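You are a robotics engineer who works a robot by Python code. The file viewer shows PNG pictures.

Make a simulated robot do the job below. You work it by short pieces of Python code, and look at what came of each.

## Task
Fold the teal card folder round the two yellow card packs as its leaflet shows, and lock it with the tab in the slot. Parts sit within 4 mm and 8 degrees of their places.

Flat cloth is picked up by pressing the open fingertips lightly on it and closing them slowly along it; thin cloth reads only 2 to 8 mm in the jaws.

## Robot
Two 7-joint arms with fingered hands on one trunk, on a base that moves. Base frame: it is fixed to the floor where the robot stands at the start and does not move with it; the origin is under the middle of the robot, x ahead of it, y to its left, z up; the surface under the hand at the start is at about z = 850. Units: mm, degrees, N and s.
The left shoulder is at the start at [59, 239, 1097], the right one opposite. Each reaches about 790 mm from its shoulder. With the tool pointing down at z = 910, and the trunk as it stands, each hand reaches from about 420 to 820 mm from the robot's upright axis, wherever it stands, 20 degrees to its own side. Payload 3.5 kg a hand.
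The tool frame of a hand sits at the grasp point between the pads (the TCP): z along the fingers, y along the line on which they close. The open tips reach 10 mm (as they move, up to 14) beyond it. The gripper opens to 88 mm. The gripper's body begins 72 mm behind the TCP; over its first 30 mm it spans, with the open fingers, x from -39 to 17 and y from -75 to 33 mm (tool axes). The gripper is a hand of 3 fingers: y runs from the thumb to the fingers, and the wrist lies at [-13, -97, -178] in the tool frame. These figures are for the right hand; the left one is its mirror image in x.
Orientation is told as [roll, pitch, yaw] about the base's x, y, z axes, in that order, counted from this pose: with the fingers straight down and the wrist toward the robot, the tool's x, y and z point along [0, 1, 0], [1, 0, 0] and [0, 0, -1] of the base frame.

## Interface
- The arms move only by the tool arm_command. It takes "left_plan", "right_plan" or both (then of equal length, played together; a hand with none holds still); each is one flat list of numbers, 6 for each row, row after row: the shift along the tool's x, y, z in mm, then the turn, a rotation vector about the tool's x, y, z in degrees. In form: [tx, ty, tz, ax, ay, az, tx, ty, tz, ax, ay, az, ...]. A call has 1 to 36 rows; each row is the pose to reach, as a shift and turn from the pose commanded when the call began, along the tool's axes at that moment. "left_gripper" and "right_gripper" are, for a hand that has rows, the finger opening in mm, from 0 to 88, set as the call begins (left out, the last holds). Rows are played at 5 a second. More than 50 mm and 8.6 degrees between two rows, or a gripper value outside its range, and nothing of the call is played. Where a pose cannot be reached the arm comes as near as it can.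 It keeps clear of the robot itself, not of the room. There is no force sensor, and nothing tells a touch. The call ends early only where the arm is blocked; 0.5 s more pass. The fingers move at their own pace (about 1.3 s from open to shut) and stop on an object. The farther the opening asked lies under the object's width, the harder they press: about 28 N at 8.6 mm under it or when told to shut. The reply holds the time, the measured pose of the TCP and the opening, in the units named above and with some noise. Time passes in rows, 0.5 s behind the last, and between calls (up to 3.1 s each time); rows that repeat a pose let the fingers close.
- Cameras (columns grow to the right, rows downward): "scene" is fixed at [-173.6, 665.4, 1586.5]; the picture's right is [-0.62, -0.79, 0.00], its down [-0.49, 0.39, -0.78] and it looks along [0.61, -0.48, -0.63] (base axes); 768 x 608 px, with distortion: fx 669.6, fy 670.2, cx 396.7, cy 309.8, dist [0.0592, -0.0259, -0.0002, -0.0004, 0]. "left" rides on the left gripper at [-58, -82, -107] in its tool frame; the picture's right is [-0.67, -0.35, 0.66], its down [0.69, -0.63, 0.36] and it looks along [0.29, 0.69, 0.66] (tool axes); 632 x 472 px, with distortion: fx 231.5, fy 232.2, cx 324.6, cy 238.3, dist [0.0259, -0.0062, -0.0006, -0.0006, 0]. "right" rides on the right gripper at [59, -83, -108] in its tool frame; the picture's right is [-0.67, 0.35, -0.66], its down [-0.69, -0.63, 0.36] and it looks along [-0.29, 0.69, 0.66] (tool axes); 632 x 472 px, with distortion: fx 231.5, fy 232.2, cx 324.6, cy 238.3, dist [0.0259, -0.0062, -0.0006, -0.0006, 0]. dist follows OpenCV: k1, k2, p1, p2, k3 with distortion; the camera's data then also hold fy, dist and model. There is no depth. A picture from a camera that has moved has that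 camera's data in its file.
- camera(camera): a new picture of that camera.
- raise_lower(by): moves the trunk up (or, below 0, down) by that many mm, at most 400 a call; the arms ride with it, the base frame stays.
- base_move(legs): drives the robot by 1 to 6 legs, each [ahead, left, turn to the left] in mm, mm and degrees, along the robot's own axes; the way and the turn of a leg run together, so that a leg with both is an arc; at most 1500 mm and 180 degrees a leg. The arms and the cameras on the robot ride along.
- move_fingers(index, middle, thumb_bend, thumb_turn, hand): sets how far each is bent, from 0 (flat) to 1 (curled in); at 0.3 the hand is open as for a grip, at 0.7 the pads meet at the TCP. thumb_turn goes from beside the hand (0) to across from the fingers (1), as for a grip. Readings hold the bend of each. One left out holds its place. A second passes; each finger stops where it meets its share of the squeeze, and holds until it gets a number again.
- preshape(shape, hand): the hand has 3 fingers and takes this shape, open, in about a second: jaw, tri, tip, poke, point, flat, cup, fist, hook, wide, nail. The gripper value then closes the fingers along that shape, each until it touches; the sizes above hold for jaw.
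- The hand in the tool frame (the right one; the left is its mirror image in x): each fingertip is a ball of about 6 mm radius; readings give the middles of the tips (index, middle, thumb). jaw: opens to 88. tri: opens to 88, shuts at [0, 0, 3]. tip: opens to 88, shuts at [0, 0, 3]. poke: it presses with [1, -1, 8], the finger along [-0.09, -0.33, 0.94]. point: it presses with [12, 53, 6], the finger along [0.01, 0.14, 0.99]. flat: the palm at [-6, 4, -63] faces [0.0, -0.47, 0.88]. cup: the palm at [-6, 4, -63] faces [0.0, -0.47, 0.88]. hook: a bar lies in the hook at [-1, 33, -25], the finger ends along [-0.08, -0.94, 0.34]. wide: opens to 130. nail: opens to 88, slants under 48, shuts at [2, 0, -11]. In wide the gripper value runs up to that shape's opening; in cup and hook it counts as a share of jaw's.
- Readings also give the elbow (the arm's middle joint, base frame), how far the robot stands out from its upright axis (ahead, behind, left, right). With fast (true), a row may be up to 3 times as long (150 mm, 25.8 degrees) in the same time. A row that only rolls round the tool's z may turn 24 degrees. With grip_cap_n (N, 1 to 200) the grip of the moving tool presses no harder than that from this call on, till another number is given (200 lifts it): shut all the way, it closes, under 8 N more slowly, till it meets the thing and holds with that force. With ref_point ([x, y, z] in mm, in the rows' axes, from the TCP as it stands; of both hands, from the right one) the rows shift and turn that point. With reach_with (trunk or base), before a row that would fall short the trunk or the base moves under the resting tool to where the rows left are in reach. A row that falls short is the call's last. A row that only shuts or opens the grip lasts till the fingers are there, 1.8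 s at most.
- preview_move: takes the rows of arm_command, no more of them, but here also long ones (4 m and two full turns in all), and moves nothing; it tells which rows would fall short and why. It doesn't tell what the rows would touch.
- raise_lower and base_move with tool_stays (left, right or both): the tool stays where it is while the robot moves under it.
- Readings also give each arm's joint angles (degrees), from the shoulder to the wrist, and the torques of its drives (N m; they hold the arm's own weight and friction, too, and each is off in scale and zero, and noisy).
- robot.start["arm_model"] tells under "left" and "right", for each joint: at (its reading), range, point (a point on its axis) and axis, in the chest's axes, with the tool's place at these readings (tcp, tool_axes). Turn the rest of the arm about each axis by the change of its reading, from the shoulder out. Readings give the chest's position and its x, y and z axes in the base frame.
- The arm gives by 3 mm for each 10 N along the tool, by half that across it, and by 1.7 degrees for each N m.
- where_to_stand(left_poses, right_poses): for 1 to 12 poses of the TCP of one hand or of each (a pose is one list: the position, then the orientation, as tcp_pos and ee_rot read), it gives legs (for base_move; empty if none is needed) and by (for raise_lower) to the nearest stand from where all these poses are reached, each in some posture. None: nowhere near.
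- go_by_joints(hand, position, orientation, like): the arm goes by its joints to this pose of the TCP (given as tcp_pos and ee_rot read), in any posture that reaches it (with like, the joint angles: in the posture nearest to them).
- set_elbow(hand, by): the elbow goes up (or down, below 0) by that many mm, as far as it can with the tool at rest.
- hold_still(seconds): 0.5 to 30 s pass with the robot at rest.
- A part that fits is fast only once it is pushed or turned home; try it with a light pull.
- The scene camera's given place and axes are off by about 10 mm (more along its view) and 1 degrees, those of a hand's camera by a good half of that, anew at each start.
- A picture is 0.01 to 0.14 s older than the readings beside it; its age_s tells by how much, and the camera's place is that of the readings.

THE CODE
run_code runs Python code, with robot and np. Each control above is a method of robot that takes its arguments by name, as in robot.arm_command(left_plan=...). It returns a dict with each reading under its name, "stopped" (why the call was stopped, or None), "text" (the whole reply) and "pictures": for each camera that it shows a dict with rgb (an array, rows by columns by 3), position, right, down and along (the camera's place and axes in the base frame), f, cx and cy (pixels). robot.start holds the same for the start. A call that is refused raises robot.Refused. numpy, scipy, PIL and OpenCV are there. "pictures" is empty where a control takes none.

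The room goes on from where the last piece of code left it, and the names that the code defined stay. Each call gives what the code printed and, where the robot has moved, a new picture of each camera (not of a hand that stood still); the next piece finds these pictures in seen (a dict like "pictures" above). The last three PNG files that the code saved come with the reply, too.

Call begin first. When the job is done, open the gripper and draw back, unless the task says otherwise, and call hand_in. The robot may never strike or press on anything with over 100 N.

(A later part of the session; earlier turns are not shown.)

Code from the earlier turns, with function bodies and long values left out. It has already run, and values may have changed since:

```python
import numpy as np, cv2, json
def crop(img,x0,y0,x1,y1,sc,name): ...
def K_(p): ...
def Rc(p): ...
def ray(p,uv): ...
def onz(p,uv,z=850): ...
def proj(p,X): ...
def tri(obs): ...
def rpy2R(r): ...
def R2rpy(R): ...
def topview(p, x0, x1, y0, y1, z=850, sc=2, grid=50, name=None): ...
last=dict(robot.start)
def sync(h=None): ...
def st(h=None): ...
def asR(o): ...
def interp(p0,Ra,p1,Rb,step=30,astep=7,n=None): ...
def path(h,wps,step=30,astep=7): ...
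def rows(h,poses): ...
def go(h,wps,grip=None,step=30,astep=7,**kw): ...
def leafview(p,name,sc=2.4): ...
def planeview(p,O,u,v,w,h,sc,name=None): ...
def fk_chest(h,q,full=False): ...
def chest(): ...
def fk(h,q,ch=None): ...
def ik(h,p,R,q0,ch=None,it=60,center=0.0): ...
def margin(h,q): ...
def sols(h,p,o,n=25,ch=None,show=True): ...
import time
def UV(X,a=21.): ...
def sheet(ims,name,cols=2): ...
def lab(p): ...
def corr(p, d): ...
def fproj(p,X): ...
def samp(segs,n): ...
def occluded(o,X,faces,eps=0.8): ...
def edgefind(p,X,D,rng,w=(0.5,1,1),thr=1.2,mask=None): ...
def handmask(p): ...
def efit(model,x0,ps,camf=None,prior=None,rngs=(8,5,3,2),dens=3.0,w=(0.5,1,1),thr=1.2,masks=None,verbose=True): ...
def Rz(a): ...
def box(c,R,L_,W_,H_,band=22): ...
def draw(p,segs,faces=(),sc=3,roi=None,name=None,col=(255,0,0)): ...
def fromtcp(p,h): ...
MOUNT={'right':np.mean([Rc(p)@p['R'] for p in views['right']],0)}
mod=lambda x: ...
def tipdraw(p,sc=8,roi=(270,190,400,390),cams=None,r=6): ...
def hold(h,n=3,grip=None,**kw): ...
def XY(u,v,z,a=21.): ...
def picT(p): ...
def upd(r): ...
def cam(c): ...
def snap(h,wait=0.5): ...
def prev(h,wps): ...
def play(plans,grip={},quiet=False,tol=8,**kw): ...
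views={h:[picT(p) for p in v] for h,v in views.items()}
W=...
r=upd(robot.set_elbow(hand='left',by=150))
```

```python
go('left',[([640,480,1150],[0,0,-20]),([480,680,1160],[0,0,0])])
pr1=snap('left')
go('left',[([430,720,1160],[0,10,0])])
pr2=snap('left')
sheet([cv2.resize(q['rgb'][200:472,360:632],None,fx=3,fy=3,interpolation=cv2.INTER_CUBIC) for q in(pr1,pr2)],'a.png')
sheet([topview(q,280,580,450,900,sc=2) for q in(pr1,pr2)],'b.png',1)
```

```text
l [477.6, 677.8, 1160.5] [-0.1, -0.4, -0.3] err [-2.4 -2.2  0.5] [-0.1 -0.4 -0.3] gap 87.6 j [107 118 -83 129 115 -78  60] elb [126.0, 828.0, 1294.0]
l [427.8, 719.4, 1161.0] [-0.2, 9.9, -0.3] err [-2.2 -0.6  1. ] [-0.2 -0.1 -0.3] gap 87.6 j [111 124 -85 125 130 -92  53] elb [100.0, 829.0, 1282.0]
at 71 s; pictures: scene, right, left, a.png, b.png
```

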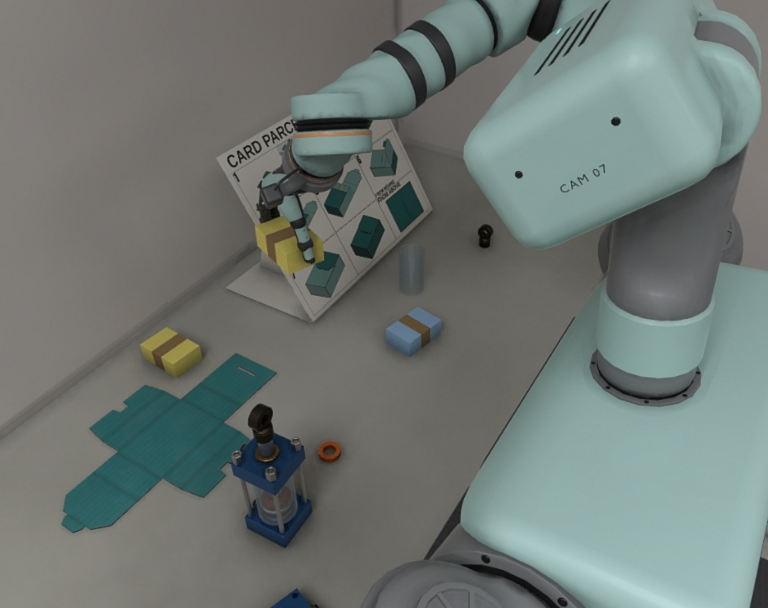

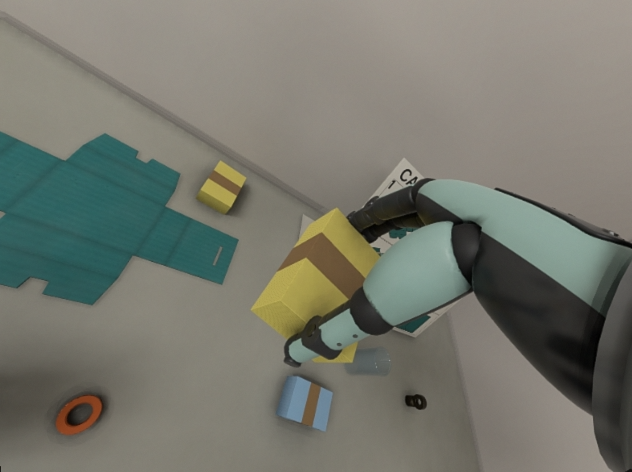

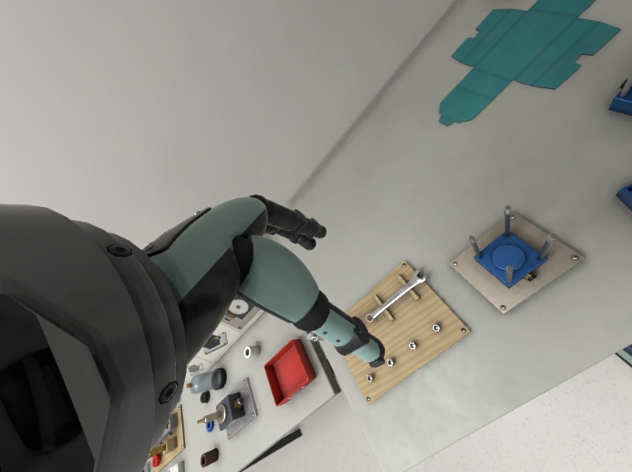

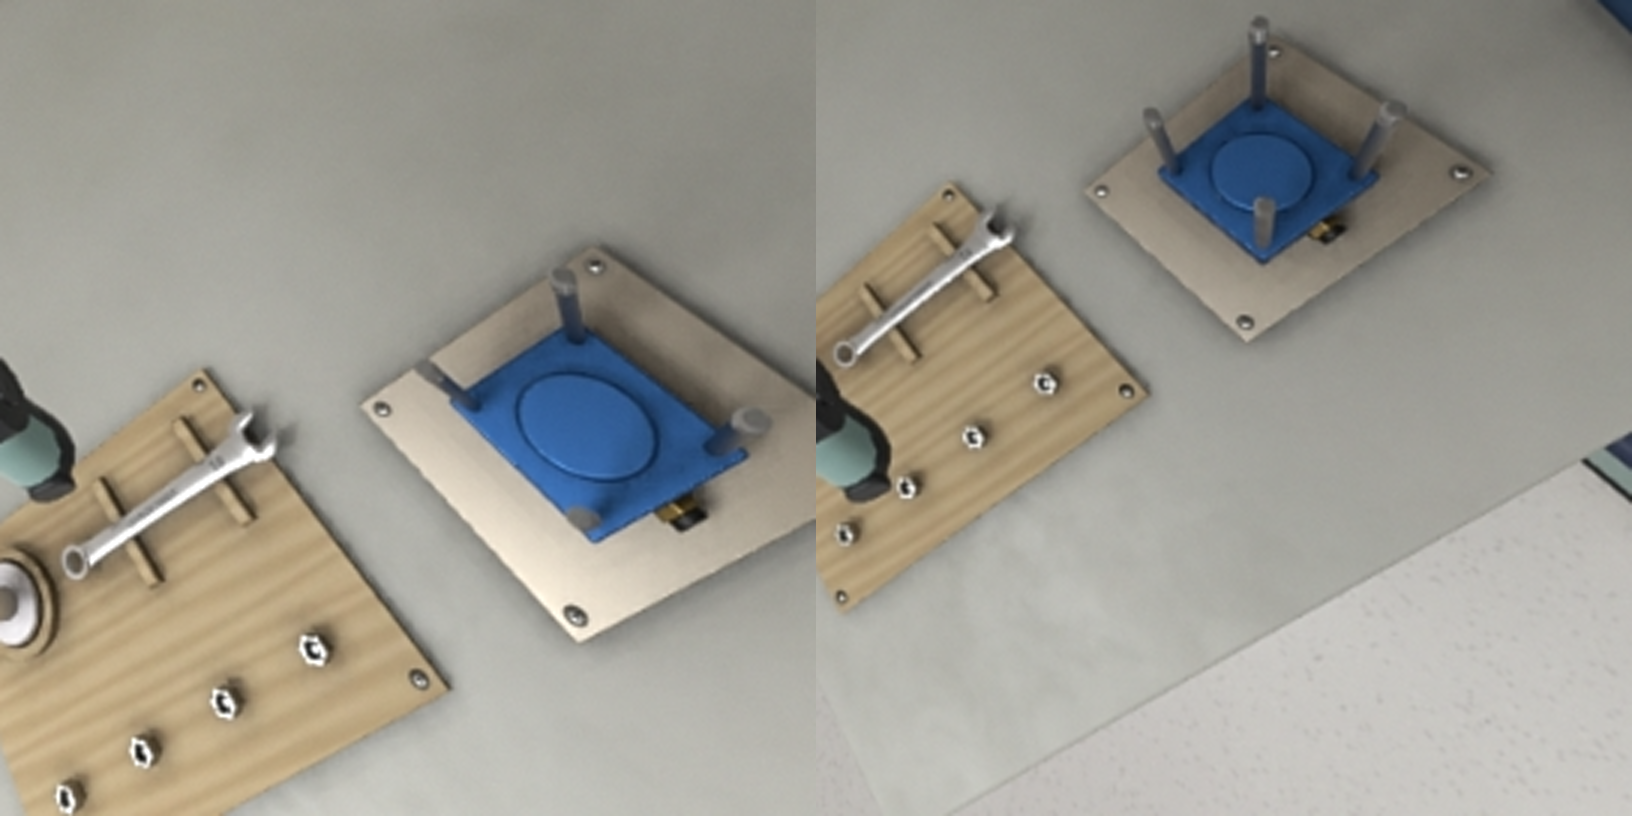

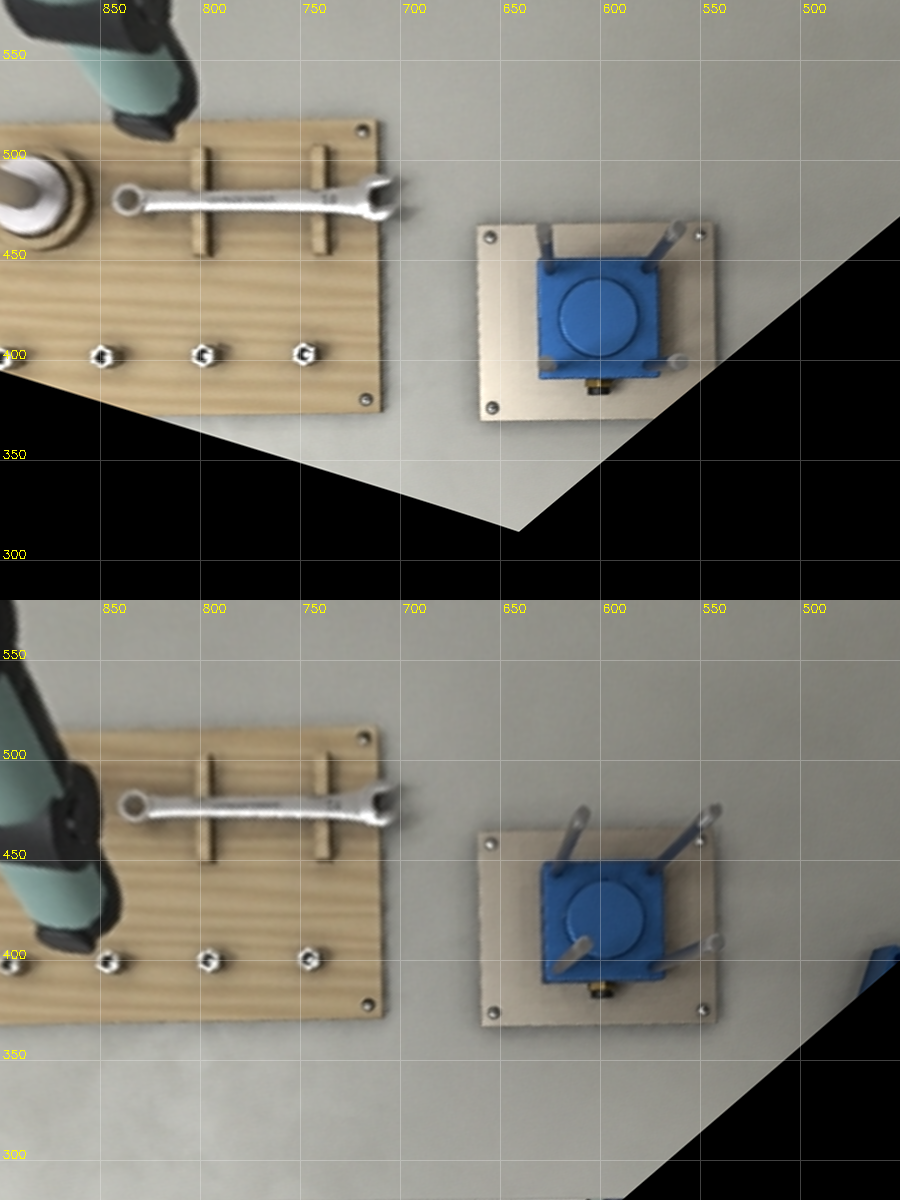

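```python
print('rod top',tri([(pr1,(360+563/3,200+278/3)),(pr2,(360+(1259-816)/3,200+28/3))]))
# obstacles as boxes (lo,hi) in the table frame
OBS={'rods':([388,570,850],[452,632,990]),'cyl':([432,292,850],[512,372,985]),'cyltop':([455,318,850],[492,358,1045]),'post':([455,860,850],[505,905,1000]),
     'wall':([880,-700,0],[1000,1500,2500]),'pack1':([750,178,850],[830,232,882]),'table':([288,-650,800],[890,930,850])}
def boxdist(X,lo,hi): return np.linalg.norm(np.maximum(np.maximum(np.array(lo)-X,X-np.array(hi)),0),axis=-1)
def leafdist(X):
    O=np.array([660,20,850.]);v=np.array([np.sin(np.radians(31)),0,np.cos(np.radians(31))])
    d=X-O;a=np.clip(d@v,0,325);b=np.clip(d[:,1],-440,0)
    d1=np.linalg.norm(d-a[:,None]*v-b[:,None]*np.array([0,1,0]),axis=1)
    return np.minimum(d1,boxdist(X,[660,-430,850],[850,25,856]))
def armspheres(h,q,ch=None):
    p,R,pts,_=fk(h,q,ch);sx=1 if h=='right' else -1;S_=[]
    for a,b,r in[(pts[1],pts[3],58),(pts[3],pts[5],55),(pts[5],pts[6],48),(pts[6],p+R@[-10*sx,-45,-120],42),(p+R@[-10*sx,-60,-135],p+R@[59*sx,-83,-108],16),(p+R@[62*sx,-88,-114],p+R@[59*sx,-83,-108],24)]:
        for t in np.linspace(0,1,7): S_.append(np.r_[a+(b-a)*t,r])
    return np.array(S_)
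def clear(h,q,ch=None):
    S_=armspheres(h,q,ch);d={k:(boxdist(S_[:,:3],*b)-S_[:,3]).min() for k,b in OBS.items()};d['leaf']=(leafdist(S_[:,:3])-S_[:,3]).min()
    k=min(d,key=d.get);return k,round(d[k])
print(clear('left',[50.6,34.8,-33.7,84.6,71.5,-58.3,9.3]))
# folder model. local axes: x=across (+U), y=along (+V, toward the tab)
DN=['La','Wb','sw','st','stt','nw','nw2','nd','kw','kt','kwid','sp','sl','slw','tw','tl','tcw','tch','tabl','tabw','tabw2','tabs','sa']
D0=dict(La=110,Wb=80,sw=32,st=32,stt=95,nw=18,nw2=14,nd=12.5,kw=34,kt=77,kwid=80.5,sp=55.5,sl=33.5,slw=3.5,tw=36,tl=55,tcw=48,tch=16,tabl=13,tabw=31,tabw2=22,tabs=5,sa=107)
AN=['n1','n2','f1','f2','k1','k2','t1','t2','t3']
def folder(pose,D,A,detail=True):
    c=np.array(pose[:3],float);R=Rz(pose[3]);segs=[];faces=[];fr={}
    def frames(o,e,l,angs,lens):
        out=[];o=c+R@np.array(o,float);e=R@np.array(e,float);l=R@np.array(l,float);tot=0
        for a,ln in zip(angs,lens):
            tot+=a;d=e*np.cos(np.radians(tot))+np.array([0,0,1.])*np.sin(np.radians(tot));out.append((o,d,l));o=o+d*ln
        return out
    def P_(f,s,t): return f[0]+f[1]*s+f[2]*t
    def poly(f,pts,closed=False):
        q=[P_(f,*x) for x in pts]
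        for i in range(len(q)-1+closed): segs.append((q[i],q[(i+1)%len(q)]))
    def face(f,pts): faces.append([P_(f,*x) for x in pts])
    for nm,sg in(('n',-1),('f',1)):
        f1,f2=frames([sg*D['Wb']/2,0,0],[sg,0,0],[0,1,0],[A[nm+'1'],A[nm+'2']],[D['sw'],D['st']]);fr[nm+'1']=f1;fr[nm+'2']=f2;h=D['sa']/2
        for s_ in(-1,1): poly(f1,[(0,s_*h),(D['sw'],s_*h)])
        poly(f2,[(0,h),(D['st'],D['stt']/2),(D['st'],D['nw']/2),(D['st']-D['nd'],D['nw2']/2),(D['st']-D['nd'],-D['nw2']/2),(D['st'],-D['nw']/2),(D['st'],-D['stt']/2),(0,-h)])
        face(f1,[(0,h),(D['sw'],h),(D['sw'],-h),(0,-h)]);face(f2,[(0,h),(D['st'],D['stt']/2),(D['st'],-D['stt']/2),(0,-h)])
        if detail: poly(f1,[(0,h),(0,-h)]);poly(f2,[(0,h),(0,-h)])
    h=D['kwid']/2
    f1,f2=frames([0,-D['La']/2,0],[0,-1,0],[1,0,0],[A['k1'],A['k2']],[D['kw'],D['kt']]);fr['k1']=f1;fr['k2']=f2
    for s_ in(-1,1): poly(f1,[(0,s_*h),(D['kw'],s_*h)])
    poly(f2,[(0,h),(D['kt'],h),(D['kt'],-h),(0,-h)]);face(f1,[(0,h),(D['kw'],h),(D['kw'],-h),(0,-h)]);face(f2,[(0,h),(D['kt'],h),(D['kt'],-h),(0,-h)])
    poly(f2,[(D['sp']-D['slw']/2,D['sl']/2),(D['sp']+D['slw']/2,D['sl']/2),(D['sp']+D['slw']/2,-D['sl']/2),(D['sp']-D['slw']/2,-D['sl']/2)],True)
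    if detail: poly(f1,[(0,h),(0,-h)]);poly(f2,[(0,h),(0,-h)])
    f1,f2,f3=frames([0,D['La']/2,0],[0,1,0],[1,0,0],[A['t1'],A['t2'],A['t3']],[D['tw'],D['tl'],D['tabl']]);fr['t1']=f1;fr['t2']=f2;fr['t3']=f3
    for s_ in(-1,1):
        poly(f1,[(0,s_*h),(D['tw'],s_*h)]);poly(f2,[(0,s_*h),(D['tl']-D['tch'],s_*h),(D['tl'],s_*D['tcw']/2),(D['tl'],s_*D['tabw']/2)])
    tb=[(0,D['tabw']/2),(D['tabs'],D['tabw']/2),(D['tabl'],D['tabw2']/2),(D['tabl'],-D['tabw2']/2),(D['tabs'],-D['tabw']/2),(0,-D['tabw']/2)]
    poly(f3,tb);face(f3,tb);face(f1,[(0,h),(D['tw'],h),(D['tw'],-h),(0,-h)])
    face(f2,[(0,h),(D['tl']-D['tch'],h),(D['tl'],D['tcw']/2),(D['tl'],-D['tcw']/2),(D['tl']-D['tch'],-h),(0,-h)])
    if detail: poly(f1,[(0,h),(0,-h)]);poly(f2,[(0,h),(0,-h)])
    return segs,faces,fr
A0={k:0 for k in AN}
MOUNT['left']=np.mean([Rc(p)@p['R'] for p in views['left']],0)
for p in views['left']: print((p['R'].T@(p['position']-p['tcp'])).round(2))
nD=len(DN)
def modF(x): return folder(x[:4],dict(zip(DN,x[4:4+nD])),A0,False)[:2]
x0=[679.5,311,851,-1.0]+[D0[k] for k in DN]+[0]*6
pr=[20,20,20,10]+[3]*nD+[4,4,4,.5,.5,.5]
for nm,cf in(('cam',lambda p,x,i:corr(p,x[-6:])),('tcp',lambda p,x,i:corr(fromtcp(p,'left'),x[-6:]))):
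    x=efit(modF,x0,views['left'],cf,pr,rngs=(8,6,4,3,2));print(nm,x[:4].round(2),x[-6:].round(2),dict(zip(DN,x[4:4+nD].round(1).tolist())))
```

```text
rod top (array([444.58158235, 576.80839736, 964.96725748]), [array([2.1, 0.5]), array([-1.6, -0.2])])
('rods', -4)
[ -58.82  -81.12 -106.74]
[ -57.42  -82.96 -108.44]
[ -56.49  -83.25 -106.93]
n [339, 326, 283] med|r| 0.187 inl 0.96
cam [678.74 311.11 844.87  -0.27] [ 1.39 -1.9  -9.76 -0.64 -0.73  0.06] {'La': 111.0, 'Wb': 80.6, 'sw': 34.9, 'st': 34.0, 'stt': 99.4, 'nw': 17.4, 'nw2': 13.3, 'nd': 13.1, 'kw': 39.5, 'kt': 76.7, 'kwid': 84.5, 'sp': 57.3, 'sl': 35.0, 'slw': 0.0, 'tw': 42.0, 'tl': 55.9, 'tcw': 51.3, 'tch': 16.8, 'tabl': 13.2, 'tabw': 32.8, 'tabw2': 22.8, 'tabs': 5.4, 'sa': 111.3}
n [338, 329, 282] med|r| 0.092 inl 0.99
tcp [683.1  307.78 826.95   3.01] [12.3  -1.07 -0.75 -2.41 -1.54 -2.46] {'La': 110.6, 'Wb': 80.6, 'sw': 36.1, 'st': 34.8, 'stt': 101.5, 'nw': 17.8, 'nw2': 13.6, 'nd': 13.3, 'kw': 44.6, 'kt': 76.6, 'kwid': 86.1, 'sp': 56.5, 'sl': 35.2, 'slw': 0.0, 'tw': 36.6, 'tl': 64.8, 'tcw': 51.4, 'tch': 17.2, 'tabl': 13.5, 'tabw': 33.2, 'tabw2': 22.8, 'tabs': 5.1, 'sa': 113.5}
at 71 s; pictures: none, as the robot has not moved
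```

```python
def simq(h,wps,step=30,show=True):
    q=np.array(last[h+'_joint angles'],float);worst=('',999);mm=999;emax=0
    for p,R in path(h,wps,step):
        q,e,a=ik(h,p,R,q);c=clear(h,q);emax=max(emax,e);mm=min(mm,margin(h,q))
        if c[1]<worst[1]: worst=c
    if show: print(' sim',h,q.round(),'clear',worst,'margin',round(mm),'err',round(emax,1))
    return q,worst
def cl():
    print('clear',{h:clear(h,last[h+'_joint angles']) for h in('left','right')})
sync('left')
W=[([600,520,1130],[0,0,-20]),([680,430,1060],[0,0,-30]),([660,400,980],[15,15,-50]),([720,400,960],[0,-20,-10]),([700,380,950],[25,0,-30]),([690,340,920],[0,0,-40]),([680,460,930],[-20,0,-30]),([680,420,940],[0,0,10])]
simq('left',W);prev('left',W)
```

```text
sim left [ 96.  43. -99.  89.  77. -71. 111.] clear ('cyl', 49) margin 19 err 0.1
['every row is in reach']
at 71 s; pictures: scene
```

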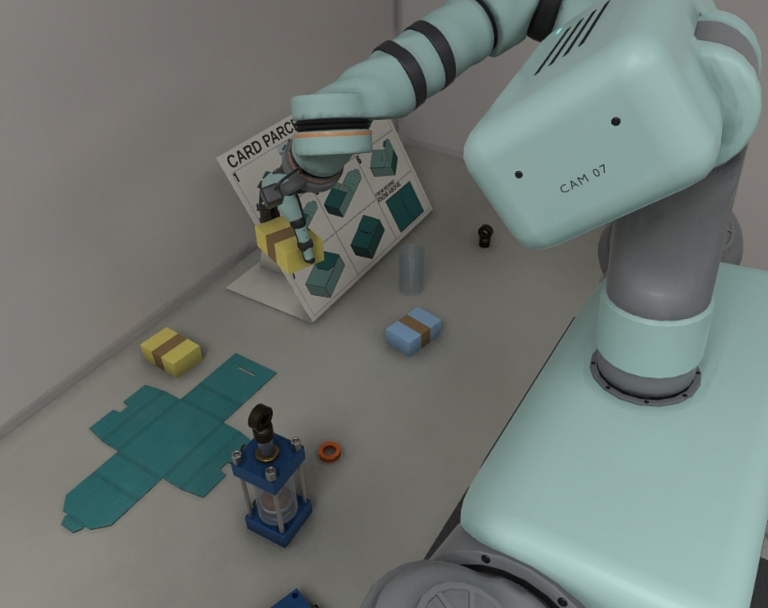

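```python
def elbow_up(h,zmin=1150,to=1200):
    if last[h+'_elbow'][2]<zmin:
        r=upd(robot.set_elbow(hand=h,by=to-last[h+'_elbow'][2]));print(' elbow ->',last[h+'_elbow'],r['stopped'])
for w in W:
    go('left',[w]);elbow_up('left');p=snap('left');views['left'].append(p);print(clear('left',last['left_joint angles']),(p['R'].T@(p['position']-p['tcp'])).round(2))
sheet([p['rgb'] for p in views['left'][3:]],'a.png',3)
```

```text
l [601.8, 520.2, 1129.2] [0.1, 0.2, -19.8] err [ 1.8  0.2 -0.8] [0.2 0.2 0.2] gap 87.6 j [106  81 -86 112 106 -67  57] elb [311.0, 768.0, 1316.0]
('cyltop', 213) [ -57.49  -83.14 -106.41]
l [682.1, 432.4, 1058.3] [0.1, 0.3, -29.7] err [ 2.1  2.4 -1.7] [0.2 0.2 0.3] gap 87.6 j [ 98  57 -86  90 101 -57  44] elb [399.0, 692.0, 1273.0]
('cyltop', 140) [ -58.35  -82.5  -108.87]
l [664.0, 399.7, 978.3] [15.1, 15.0, -49.8] err [ 4.  -0.3 -1.7] [ 0.1 -0.1  0.2] gap 87.6 j [ 96  44 -90  85  99 -66  28] elb [431.0, 638.0, 1244.0]
('cyltop', 60) [ -57.55  -82.7  -107.1 ]
l [724.0, 402.6, 957.9] [0.3, -19.9, -10.0] err [ 4.   2.6 -2.1] [0.3 0.  0.1] gap 87.6 j [ 79  46 -81  92  41 -60  97] elb [417.0, 672.0, 1165.0]
('cyltop', 70) [ -57.84  -82.1  -107.45]
l [704.0, 382.1, 949.1] [25.2, 0.0, -30.1] err [ 4.   2.1 -0.9] [ 0.2 -0.1 -0.1] gap 87.6 j [ 92  37 -92  84  67 -69  66] elb [444.0, 611.0, 1206.0]
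('cyl', 50) [ -59.02  -81.3  -107.45]
l [693.3, 340.0, 918.0] [0.2, -0.1, -39.8] err [ 3.3  0.  -2. ] [ 0.1 -0.2  0.2] gap 87.6 j [ 84  37 -84  74  87 -47  35] elb [439.0, 621.0, 1171.0]
('cyl', 63) [ -57.34  -82.82 -107.75]
l [682.3, 462.7, 929.3] [-19.6, -0.1, -29.6] err [ 2.3  2.7 -0.7] [ 0.3 -0.3  0.4] gap 87.6 j [ 73  55 -73  77 115 -45  16] elb [391.0, 718.0, 1159.0]
('rods', 94) [ -57.28  -82.12 -108.73]
l [682.6, 421.3, 939.8] [0.1, -0.3, 10.4] err [ 2.6  1.3 -0.2] [ 0.2 -0.3  0.4] gap 87.6 j [ 93  44 -94  90  76 -75 111] elb [435.0, 641.0, 1220.0]
('cyltop', 74) [ -57.07  -80.59 -108.02]
at 90 s; pictures: scene, left, a.png
```

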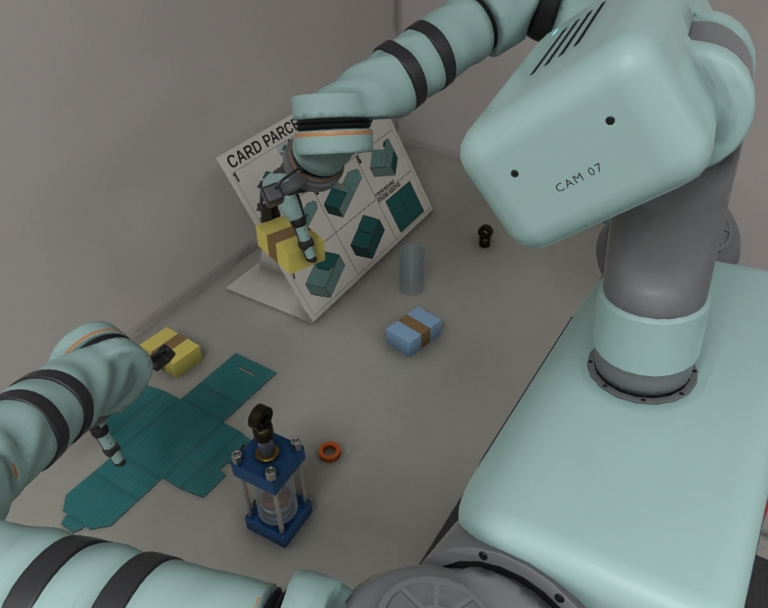

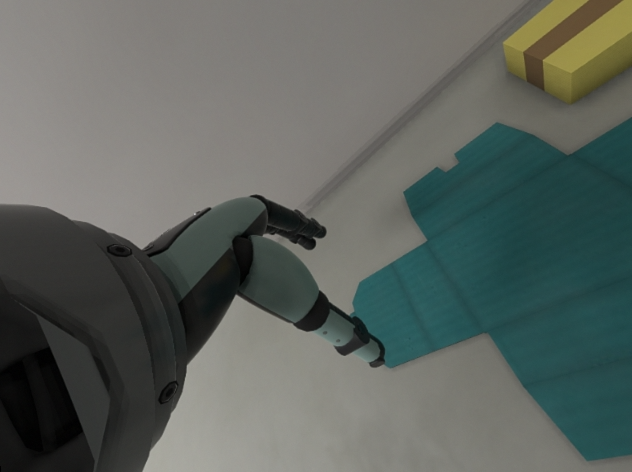

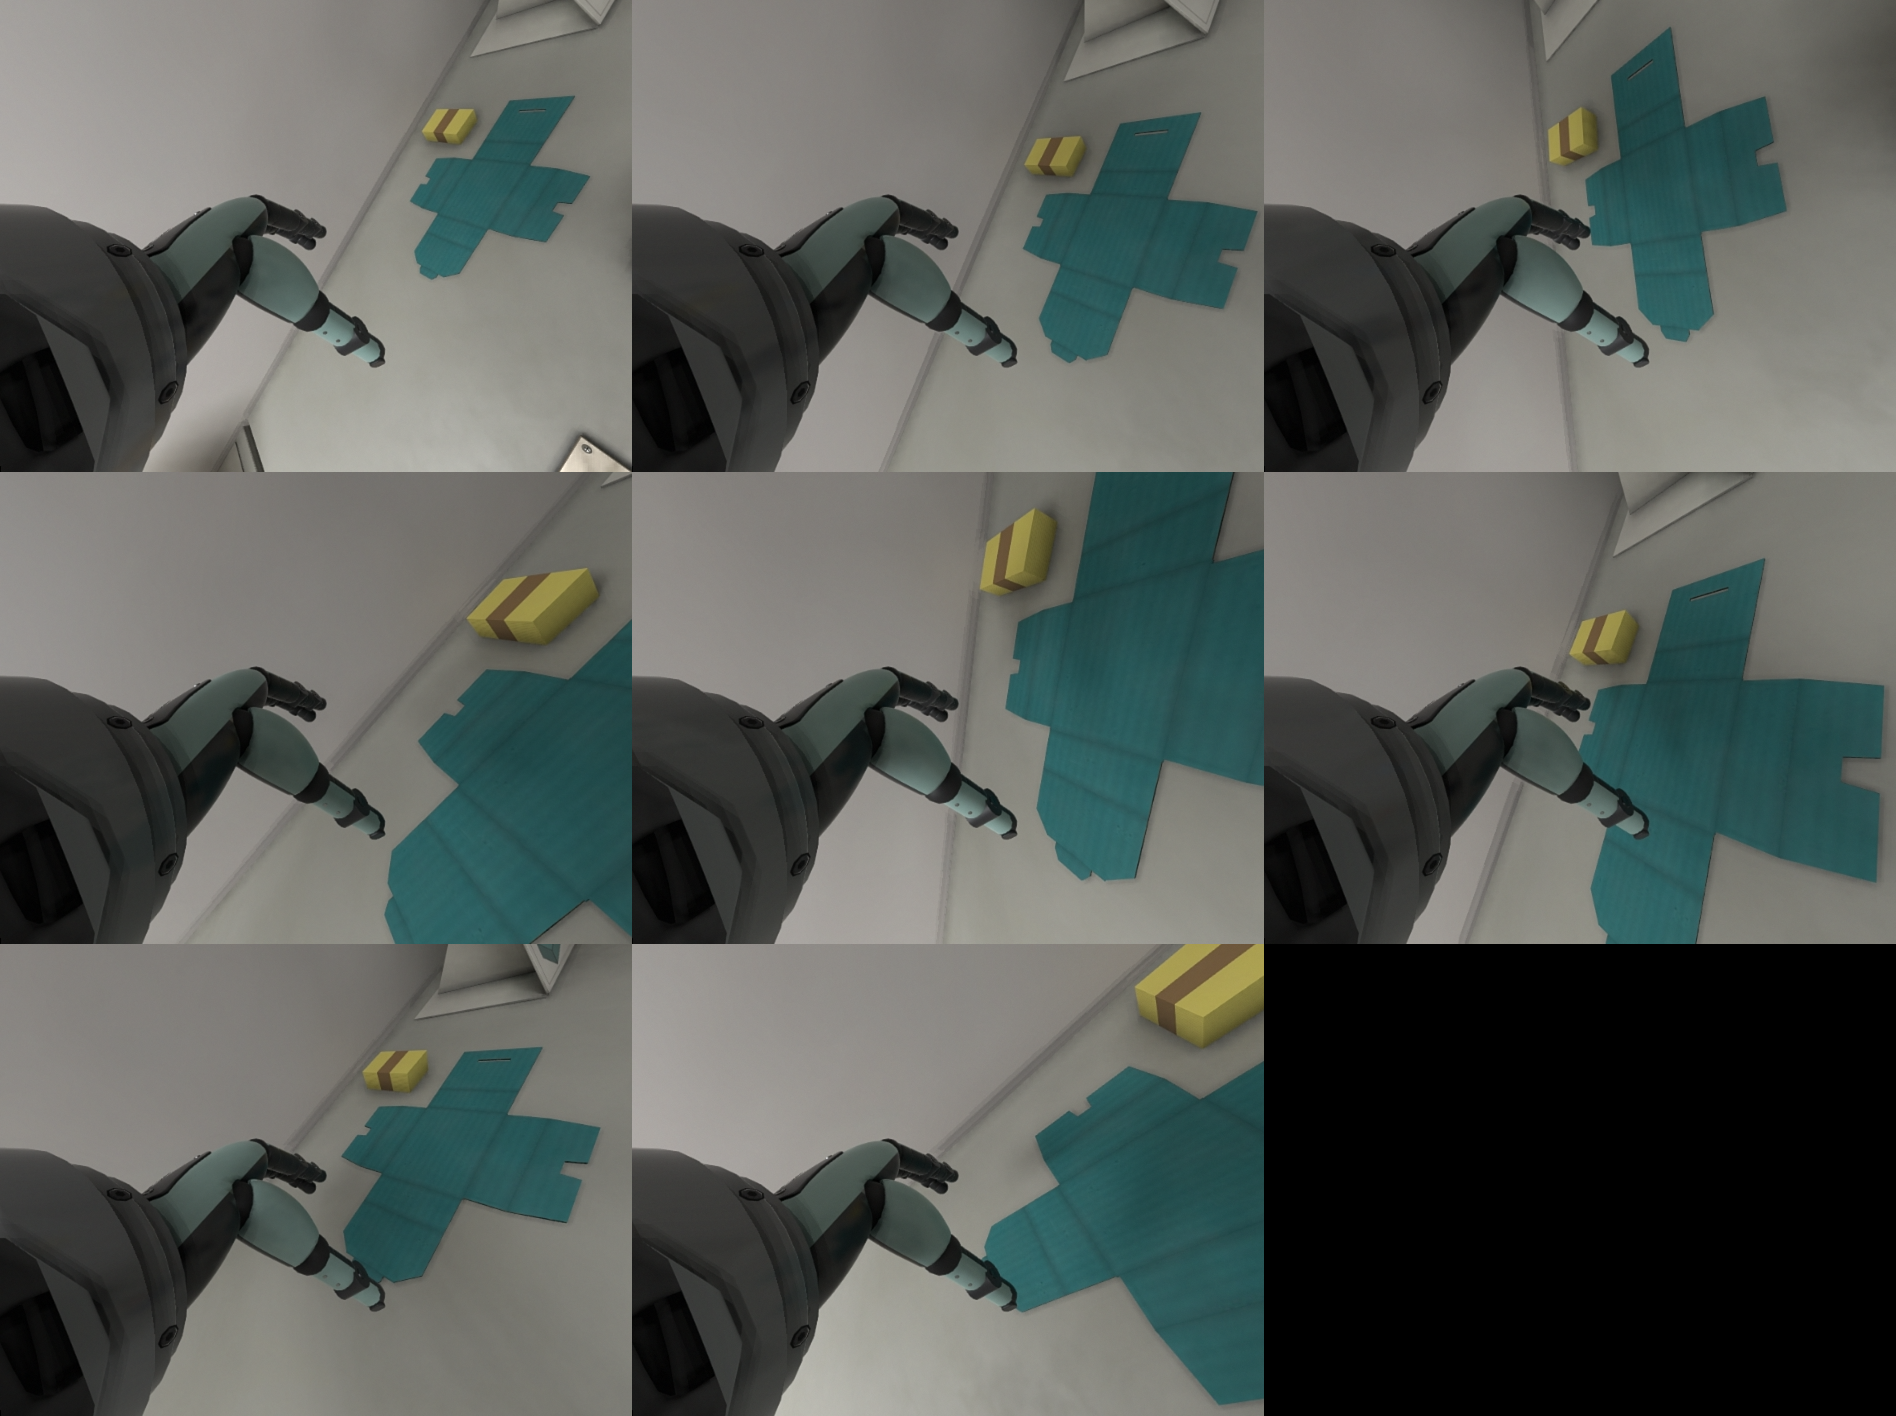

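```python
vs=views['left'];nV=len(vs)
def modF(x): return folder(x[:4],dict(zip(DN,x[4:4+nD])),dict(zip(AN,x[4+nD:4+nD+9])),False)[:2]
x0=[679.5,311,850,-1.0]+[D0[k] for k in DN]+[0]*9+[0]*6
prD=[3]*nD
for k in('slw',): prD[DN.index(k)]=0.05
pr=[20,20,20,10]+prD+[.01]*9+[4,4,4,.5,.5,.5]
res_={}
for nm,cf in(('cam',lambda p,x,i:corr(p,x[-6:])),('tcp',lambda p,x,i:corr(fromtcp(p,'left'),x[-6:]))):
    t=time.time();x=efit(modF,x0,vs,cf,pr,rngs=(10,6,4,3),dens=5);print(nm,x[:4].round(2),x[-6:].round(2),dict(zip(DN,x[4:4+nD].round(1).tolist())),time.time()-t);res_[nm]=x
```

```text
n [195, 188, 164, 205, 206, 200, 82, 122, 168, 199, 99] med|r| 0.235 inl 0.94
cam [676.83 312.21 851.61  -0.96] [ -3.07   0.39 -16.06   0.32  -0.57   0.21] {'La': 111.3, 'Wb': 80.8, 'sw': 35.0, 'st': 34.3, 'stt': 99.8, 'nw': 17.6, 'nw2': 13.3, 'nd': 13.1, 'kw': 41.1, 'kt': 76.9, 'kwid': 84.9, 'sp': 56.9, 'sl': 35.7, 'slw': 0.1, 'tw': 37.5, 'tl': 60.9, 'tcw': 50.7, 'tch': 17.0, 'tabl': 13.2, 'tabw': 32.7, 'tabw2': 22.1, 'tabs': 5.2, 'sa': 111.6} 5.165251970291138
n [197, 189, 163, 205, 205, 200, 85, 122, 168, 199, 98] med|r| 0.266 inl 0.93
tcp [676.85 310.15 853.49  -0.53] [ -5.26  -2.6  -18.38  -0.07  -0.42  -0.14] {'La': 125.6, 'Wb': 80.8, 'sw': 35.1, 'st': 34.3, 'stt': 100.0, 'nw': 17.6, 'nw2': 13.5, 'nd': 13.1, 'kw': 34.6, 'kt': 76.6, 'kwid': 85.0, 'sp': 56.5, 'sl': 35.8, 'slw': 0.1, 'tw': 36.5, 'tl': 55.4, 'tcw': 51.9, 'tch': 16.7, 'tabl': 13.4, 'tabw': 32.7, 'tabw2': 22.4, 'tabs': 5.5, 'sa': 112.0} 5.99897575378418
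at 90 s; pictures: none, as the robot has not moved
```

```python
xc=res_['cam']
i0=4+nD+9
def modFP(x):
    s1,f1,_=folder(x[:4],dict(zip(DN,x[4:4+nD])),dict(zip(AN,x[4+nD:i0])),False)
    b=x[i0:i0+7];s2,f2=box([b[0],b[1],x[2]-0.8+b[5]],Rz(b[2]),b[3],b[4],b[5],b[6]);return s1+s2,f1+f2
print(onz(corr(vs[-1],xc[-6:]),[(503,43),(573,74)],882).round(1),onz(corr(vs[6],xc[-6:]),[(468,147),(538,150),(588,97)],882).round(1))
```

```text
[[827.4 221.9 882. ]
 [751.1 227.9 882. ]] [[823.9 224.  882. ]
 [747.6 229.6 882. ]
 [747.5 180.7 882. ]]
at 90 s; pictures: none, as the robot has not moved
```

```python
D1=dict(zip(DN,xc[4:4+nD]));D1.update(La=112.5,Wb=84.5,sw=33.2,st=34.3,kw=36,kt=80.5,sp=60.5,slw=3.5,tw=38,tl=59.5)
def efit2(model,x0,ps,mount,prior,ppos=1.0,prot=0.25,**kw):
    n=len(x0);X0=list(x0)+[0]*(6*len(ps));PR=list(prior)+([ppos]*3+[prot]*3)*len(ps)
    x=efit(lambda x:model(x[:n]),X0,ps,lambda p,x,i:corr(mount(p,x[:n]),x[n+6*i:n+6*i+6]),PR,**kw)
    return x[:n],x[n:].reshape(-1,6)
x0=list(xc[:4])+[D1[k] for k in DN]+[0]*9+[785,201,-4.3,76.5,50,30.2,22]+list(xc[-6:])
prD=[3]*nD
for k in('La','Wb','kt','tl','st','slw'): prD[DN.index(k)]=0.02
pr=[20,20,20,10]+prD+[1]*9+[10,10,5,3,3,3,3]+[8,8,8,1,1,1]
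t=time.time()
x,dv=efit2(modFP,x0,vs,lambda p,x:corr(p,x[-6:]),pr,rngs=(6,4,2.5),dens=5,ppos=0.3,prot=0.1)
print(x[:4].round(2),x[-6:].round(2),'ang',x[4+nD:i0].round(1),'pack',x[i0:i0+7].round(1),dict(zip(DN,x[4:4+nD].round(1).tolist())),time.time()-t);print(dv.round(2))
xL=x;dvL=dv
draw(corr(corr(vs[8],x[-6:]),dv[8]),*modFP(x),sc=3,roi=(280,50,632,472),name='a.png');
_=topview(corr(corr(vs[4],x[-6:]),dv[4]),560,800,130,490,z=x[2],sc=4,grid=0,name='b.png')
```

```text
n [313, 307, 240, 327, 325, 320, 198, 236, 286, 321, 184] med|r| 0.081 inl 0.98
[678.3  312.53 850.38  -0.67] [ -3.72  -0.72 -14.05  -0.07  -0.47   0.11] ang [ 0.2 -0.3 -0.   0.6 -0.2  0.2  0.3 -0.   0.7] pack [792.6 199.3  -4.2  76.4  50.7  29.4  21.4] {'La': 112.5, 'Wb': 84.5, 'sw': 32.8, 'st': 34.3, 'stt': 99.6, 'nw': 17.6, 'nw2': 13.3, 'nd': 13.1, 'kw': 36.2, 'kt': 80.5, 'kwid': 84.7, 'sp': 59.5, 'sl': 35.7, 'slw': 3.5, 'tw': 38.2, 'tl': 59.5, 'tcw': 51.1, 'tch': 16.9, 'tabl': 13.3, 'tabw': 32.6, 'tabw2': 22.2, 'tabs': 5.3, 'sa': 111.5} 12.022278308868408
[[-0.65  1.01  0.04  0.    0.    0.05]
 [ 0.26  0.09  0.4   0.01  0.01  0.03]
 [ 0.03 -0.18 -0.9  -0.14  0.09  0.03]
 [-0.14 -0.14 -0.08  0.1   0.01 -0.06]
 [-0.03 -0.24  0.92 -0.02 -0.02 -0.04]
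 [-0.06  0.02 -0.31  0.01  0.04 -0.01]
 [ 0.07  0.11 -1.44 -0.12 -0.    0.02]
 [ 0.03  1.15 -0.12  0.14  0.01 -0.07]
 [-0.47  0.33 -0.05 -0.06 -0.04  0.01]
 [ 0.07 -0.67  0.15 -0.02 -0.1   0.1 ]
 [ 0.82  0.01  0.25  0.08 -0.   -0.04]]
at 90 s; pictures: a.png, b.png
```

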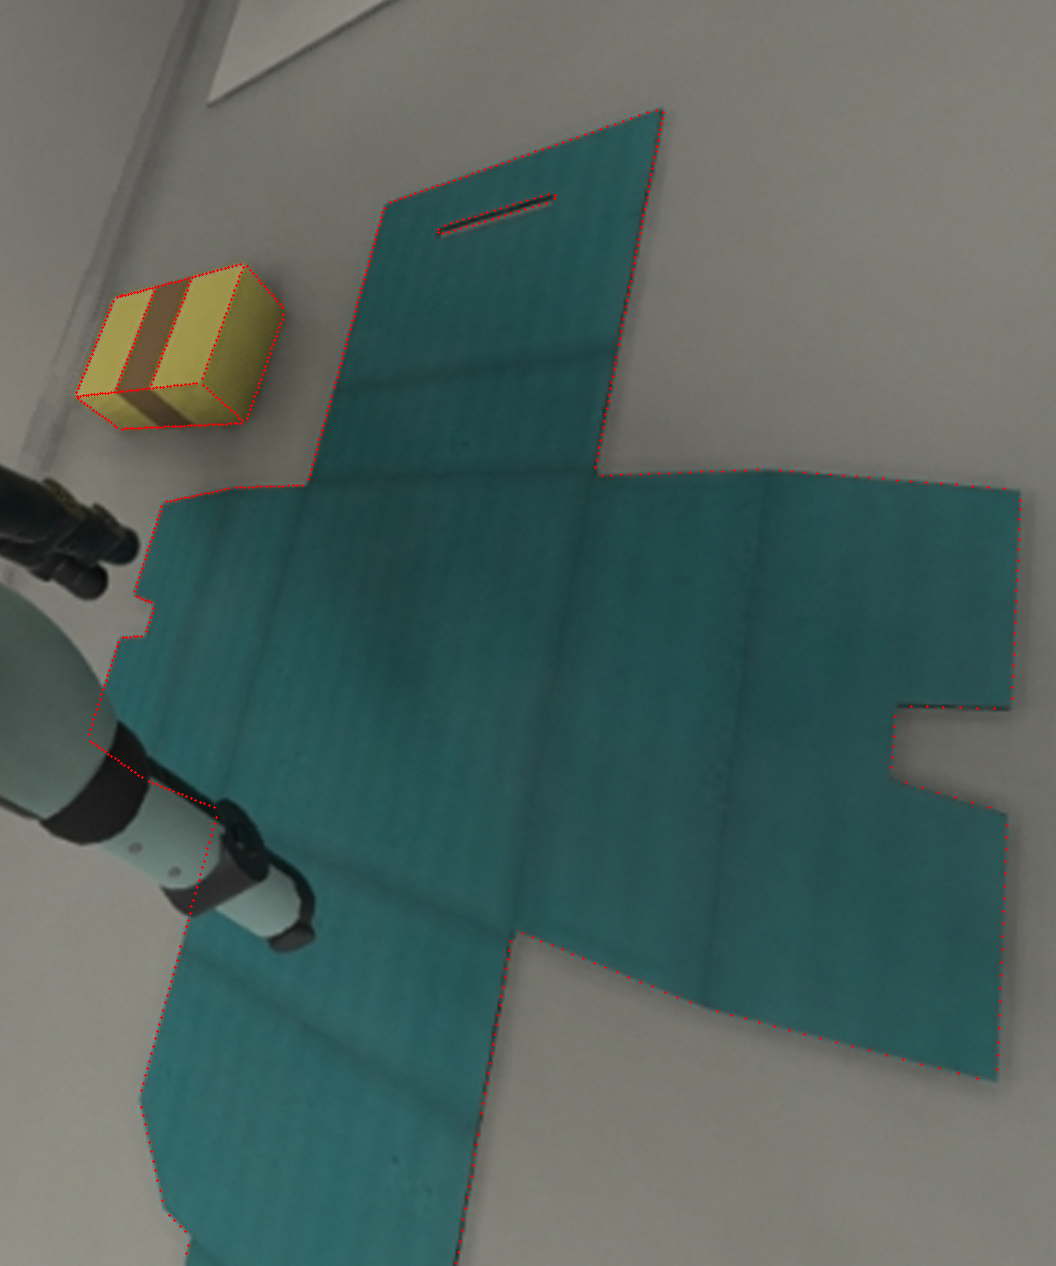

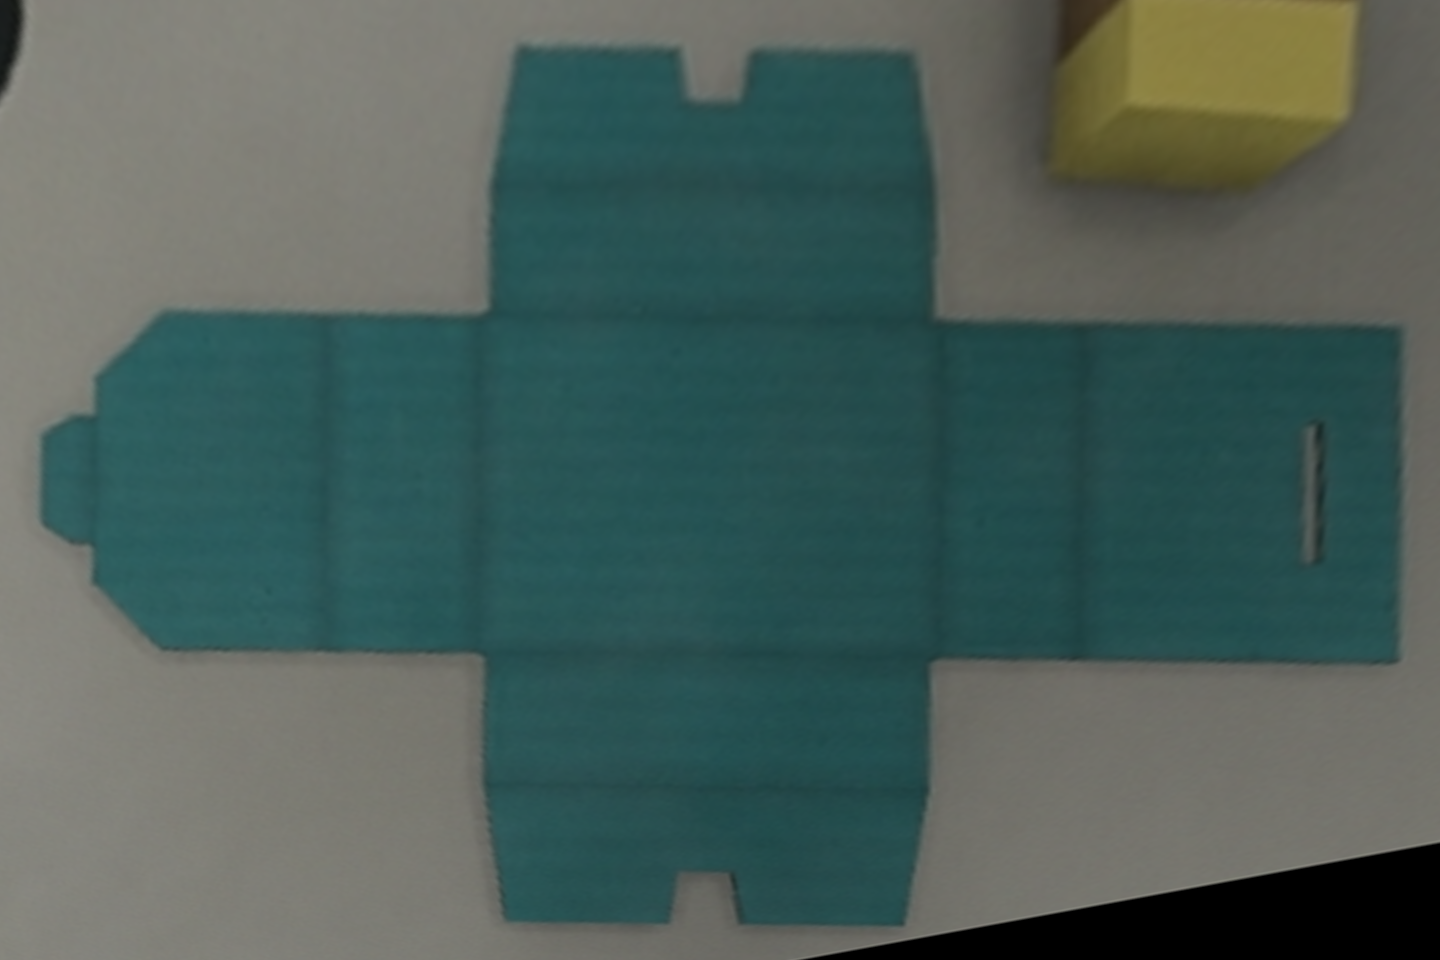

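```python
CAL={'left':xL[-6:].copy(),'right':np.array([-3,4,-4,0.3,-0.4,0.3])}
D=dict(zip(DN,xL[4:4+nD]));D.update(La=115,Wb=84.3,sw=33,st=34.2,kw=36,kt=79.3,sp=57.4,slw=4.6,tw=38.5,tl=57.75,tabl=13.4)
FP=xL[:4].copy();PK1=xL[i0:i0+7].copy()
q=corr(vs[6],CAL['left']);print('table back edge',onz(q,[(400,215),(480,130),(300,300)],849).round())
sync()
go('left',[([660,520,1020],[0,0,-30])]);elbow_up('left')
W=[([640,230,1050],[0,0,0]),([690,280,980],[0,0,20]),([700,300,960],[0,-18,10]),([680,280,950],[20,10,0]),([680,300,940],[-20,0,0]),([678,341,930],[0,0,0])]
simq('right',W);prev('right',W)
```

```text
table back edge [[889. 316. 849.]
 [879. 169. 849.]
 [953. 539. 849.]]
l [661.1, 522.3, 1021.9] [-0.2, -0.2, -29.9] err [1.1 2.3 1.9] [-0.3 -0.1  0.1] gap 87.6 j [ 90  70 -86  96 100 -49  33] elb [358.0, 755.0, 1254.0]
 sim right [ 102.   20. -105.   71. -131.   64. -108.] clear ('cyltop', 47) margin 0 err 0.1
['every row is in reach']
at 92 s; pictures: scene, left
```

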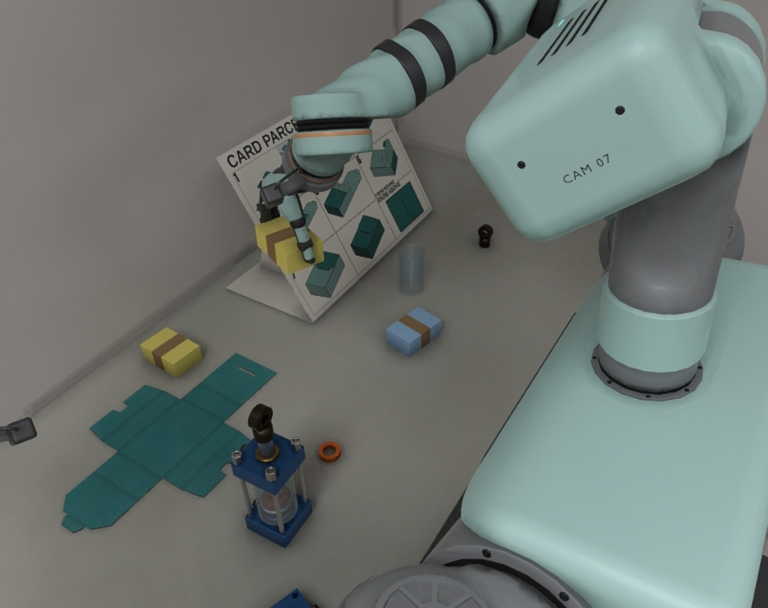

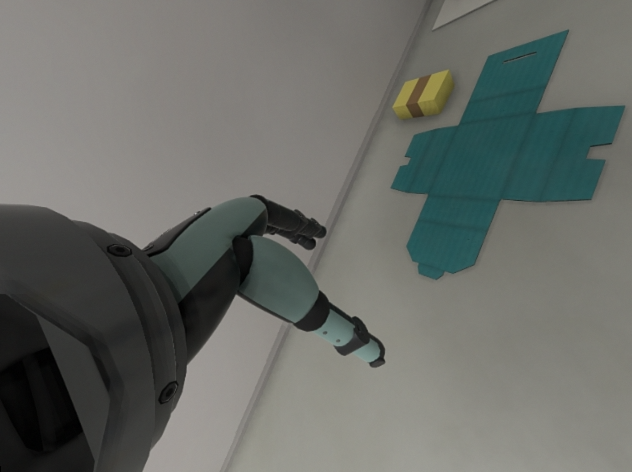

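```python
W=[([640,230,1050],[0,0,0]),([690,280,980],[0,0,10]),([700,300,960],[0,-18,0]),([680,280,950],[15,10,-10]),([680,300,940],[-20,0,0]),([678,341,930],[0,0,0])]
vR=[]
for w in W:
    go('right',[w]);elbow_up('right');p=snap('right');vR.append(p);print(clear('right',last['right_joint angles']),(p['R'].T@(p['position']-p['tcp'])).round(2))
sheet([p['rgb'] for p in vR],'a.png',3)
```

```text
r [640.5, 231.4, 1049.5] [-0.1, 0.0, -0.3] err [ 0.5  1.4 -0.5] [-0.1  0.  -0.3] gap 74.9 j [ 113   48 -102  101 -129   71 -113] elb [415.0, -22.0, 1325.0]
('cyltop', 110) [  58.09  -82.66 -108.  ]
r [691.8, 282.0, 981.5] [-0.2, 0.0, 9.9] err [1.8 2.  1.5] [-0.2 -0.  -0.1] gap 74.9 j [ 103   35 -101   82 -127   58 -123] elb [443.0, 29.0, 1263.0]
('cyltop', 88) [  57.9   -81.67 -106.4 ]
r [701.8, 300.7, 959.4] [-0.1, -18.0, -0.1] err [ 1.8  0.7 -0.6] [-0.1  0.  -0.1] gap 74.9 j [ 102   28 -107   86 -161   70  -90] elb [449.0, 62.0, 1244.0]
('cyltop', 32) [  60.15  -83.29 -107.18]
r [681.4, 281.6, 949.7] [15.1, 10.0, -9.9] err [ 1.4  1.6 -0.3] [ 0.1 -0.   0.1] gap 74.7 j [  95   37  -94   80 -125   61 -105] elb [443.0, 12.0, 1224.0]
('cyltop', 110) [  58.59  -82.81 -106.96]
r [679.9, 301.2, 940.9] [-20.0, 0.2, 0.0] err [-0.1  1.2  0.9] [-0.   0.2 -0. ] gap 76.1 j [ 107   15 -112   67 -130   78 -123] elb [446.0, 137.0, 1249.0]
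('cyltop', 57) [  61.05  -82.61 -106.73]
r [679.3, 341.9, 929.5] [-0.1, -0.1, 0.0] err [ 1.3  0.9 -0.5] [-0.1 -0.1 -0. ] gap 74.3 j [ 101   20 -104   72 -133   65 -109] elb [451.0, 99.0, 1226.0]
('cyltop', 54) [  59.13  -81.05 -106.54]
at 105 s; pictures: scene, right, a.png
```

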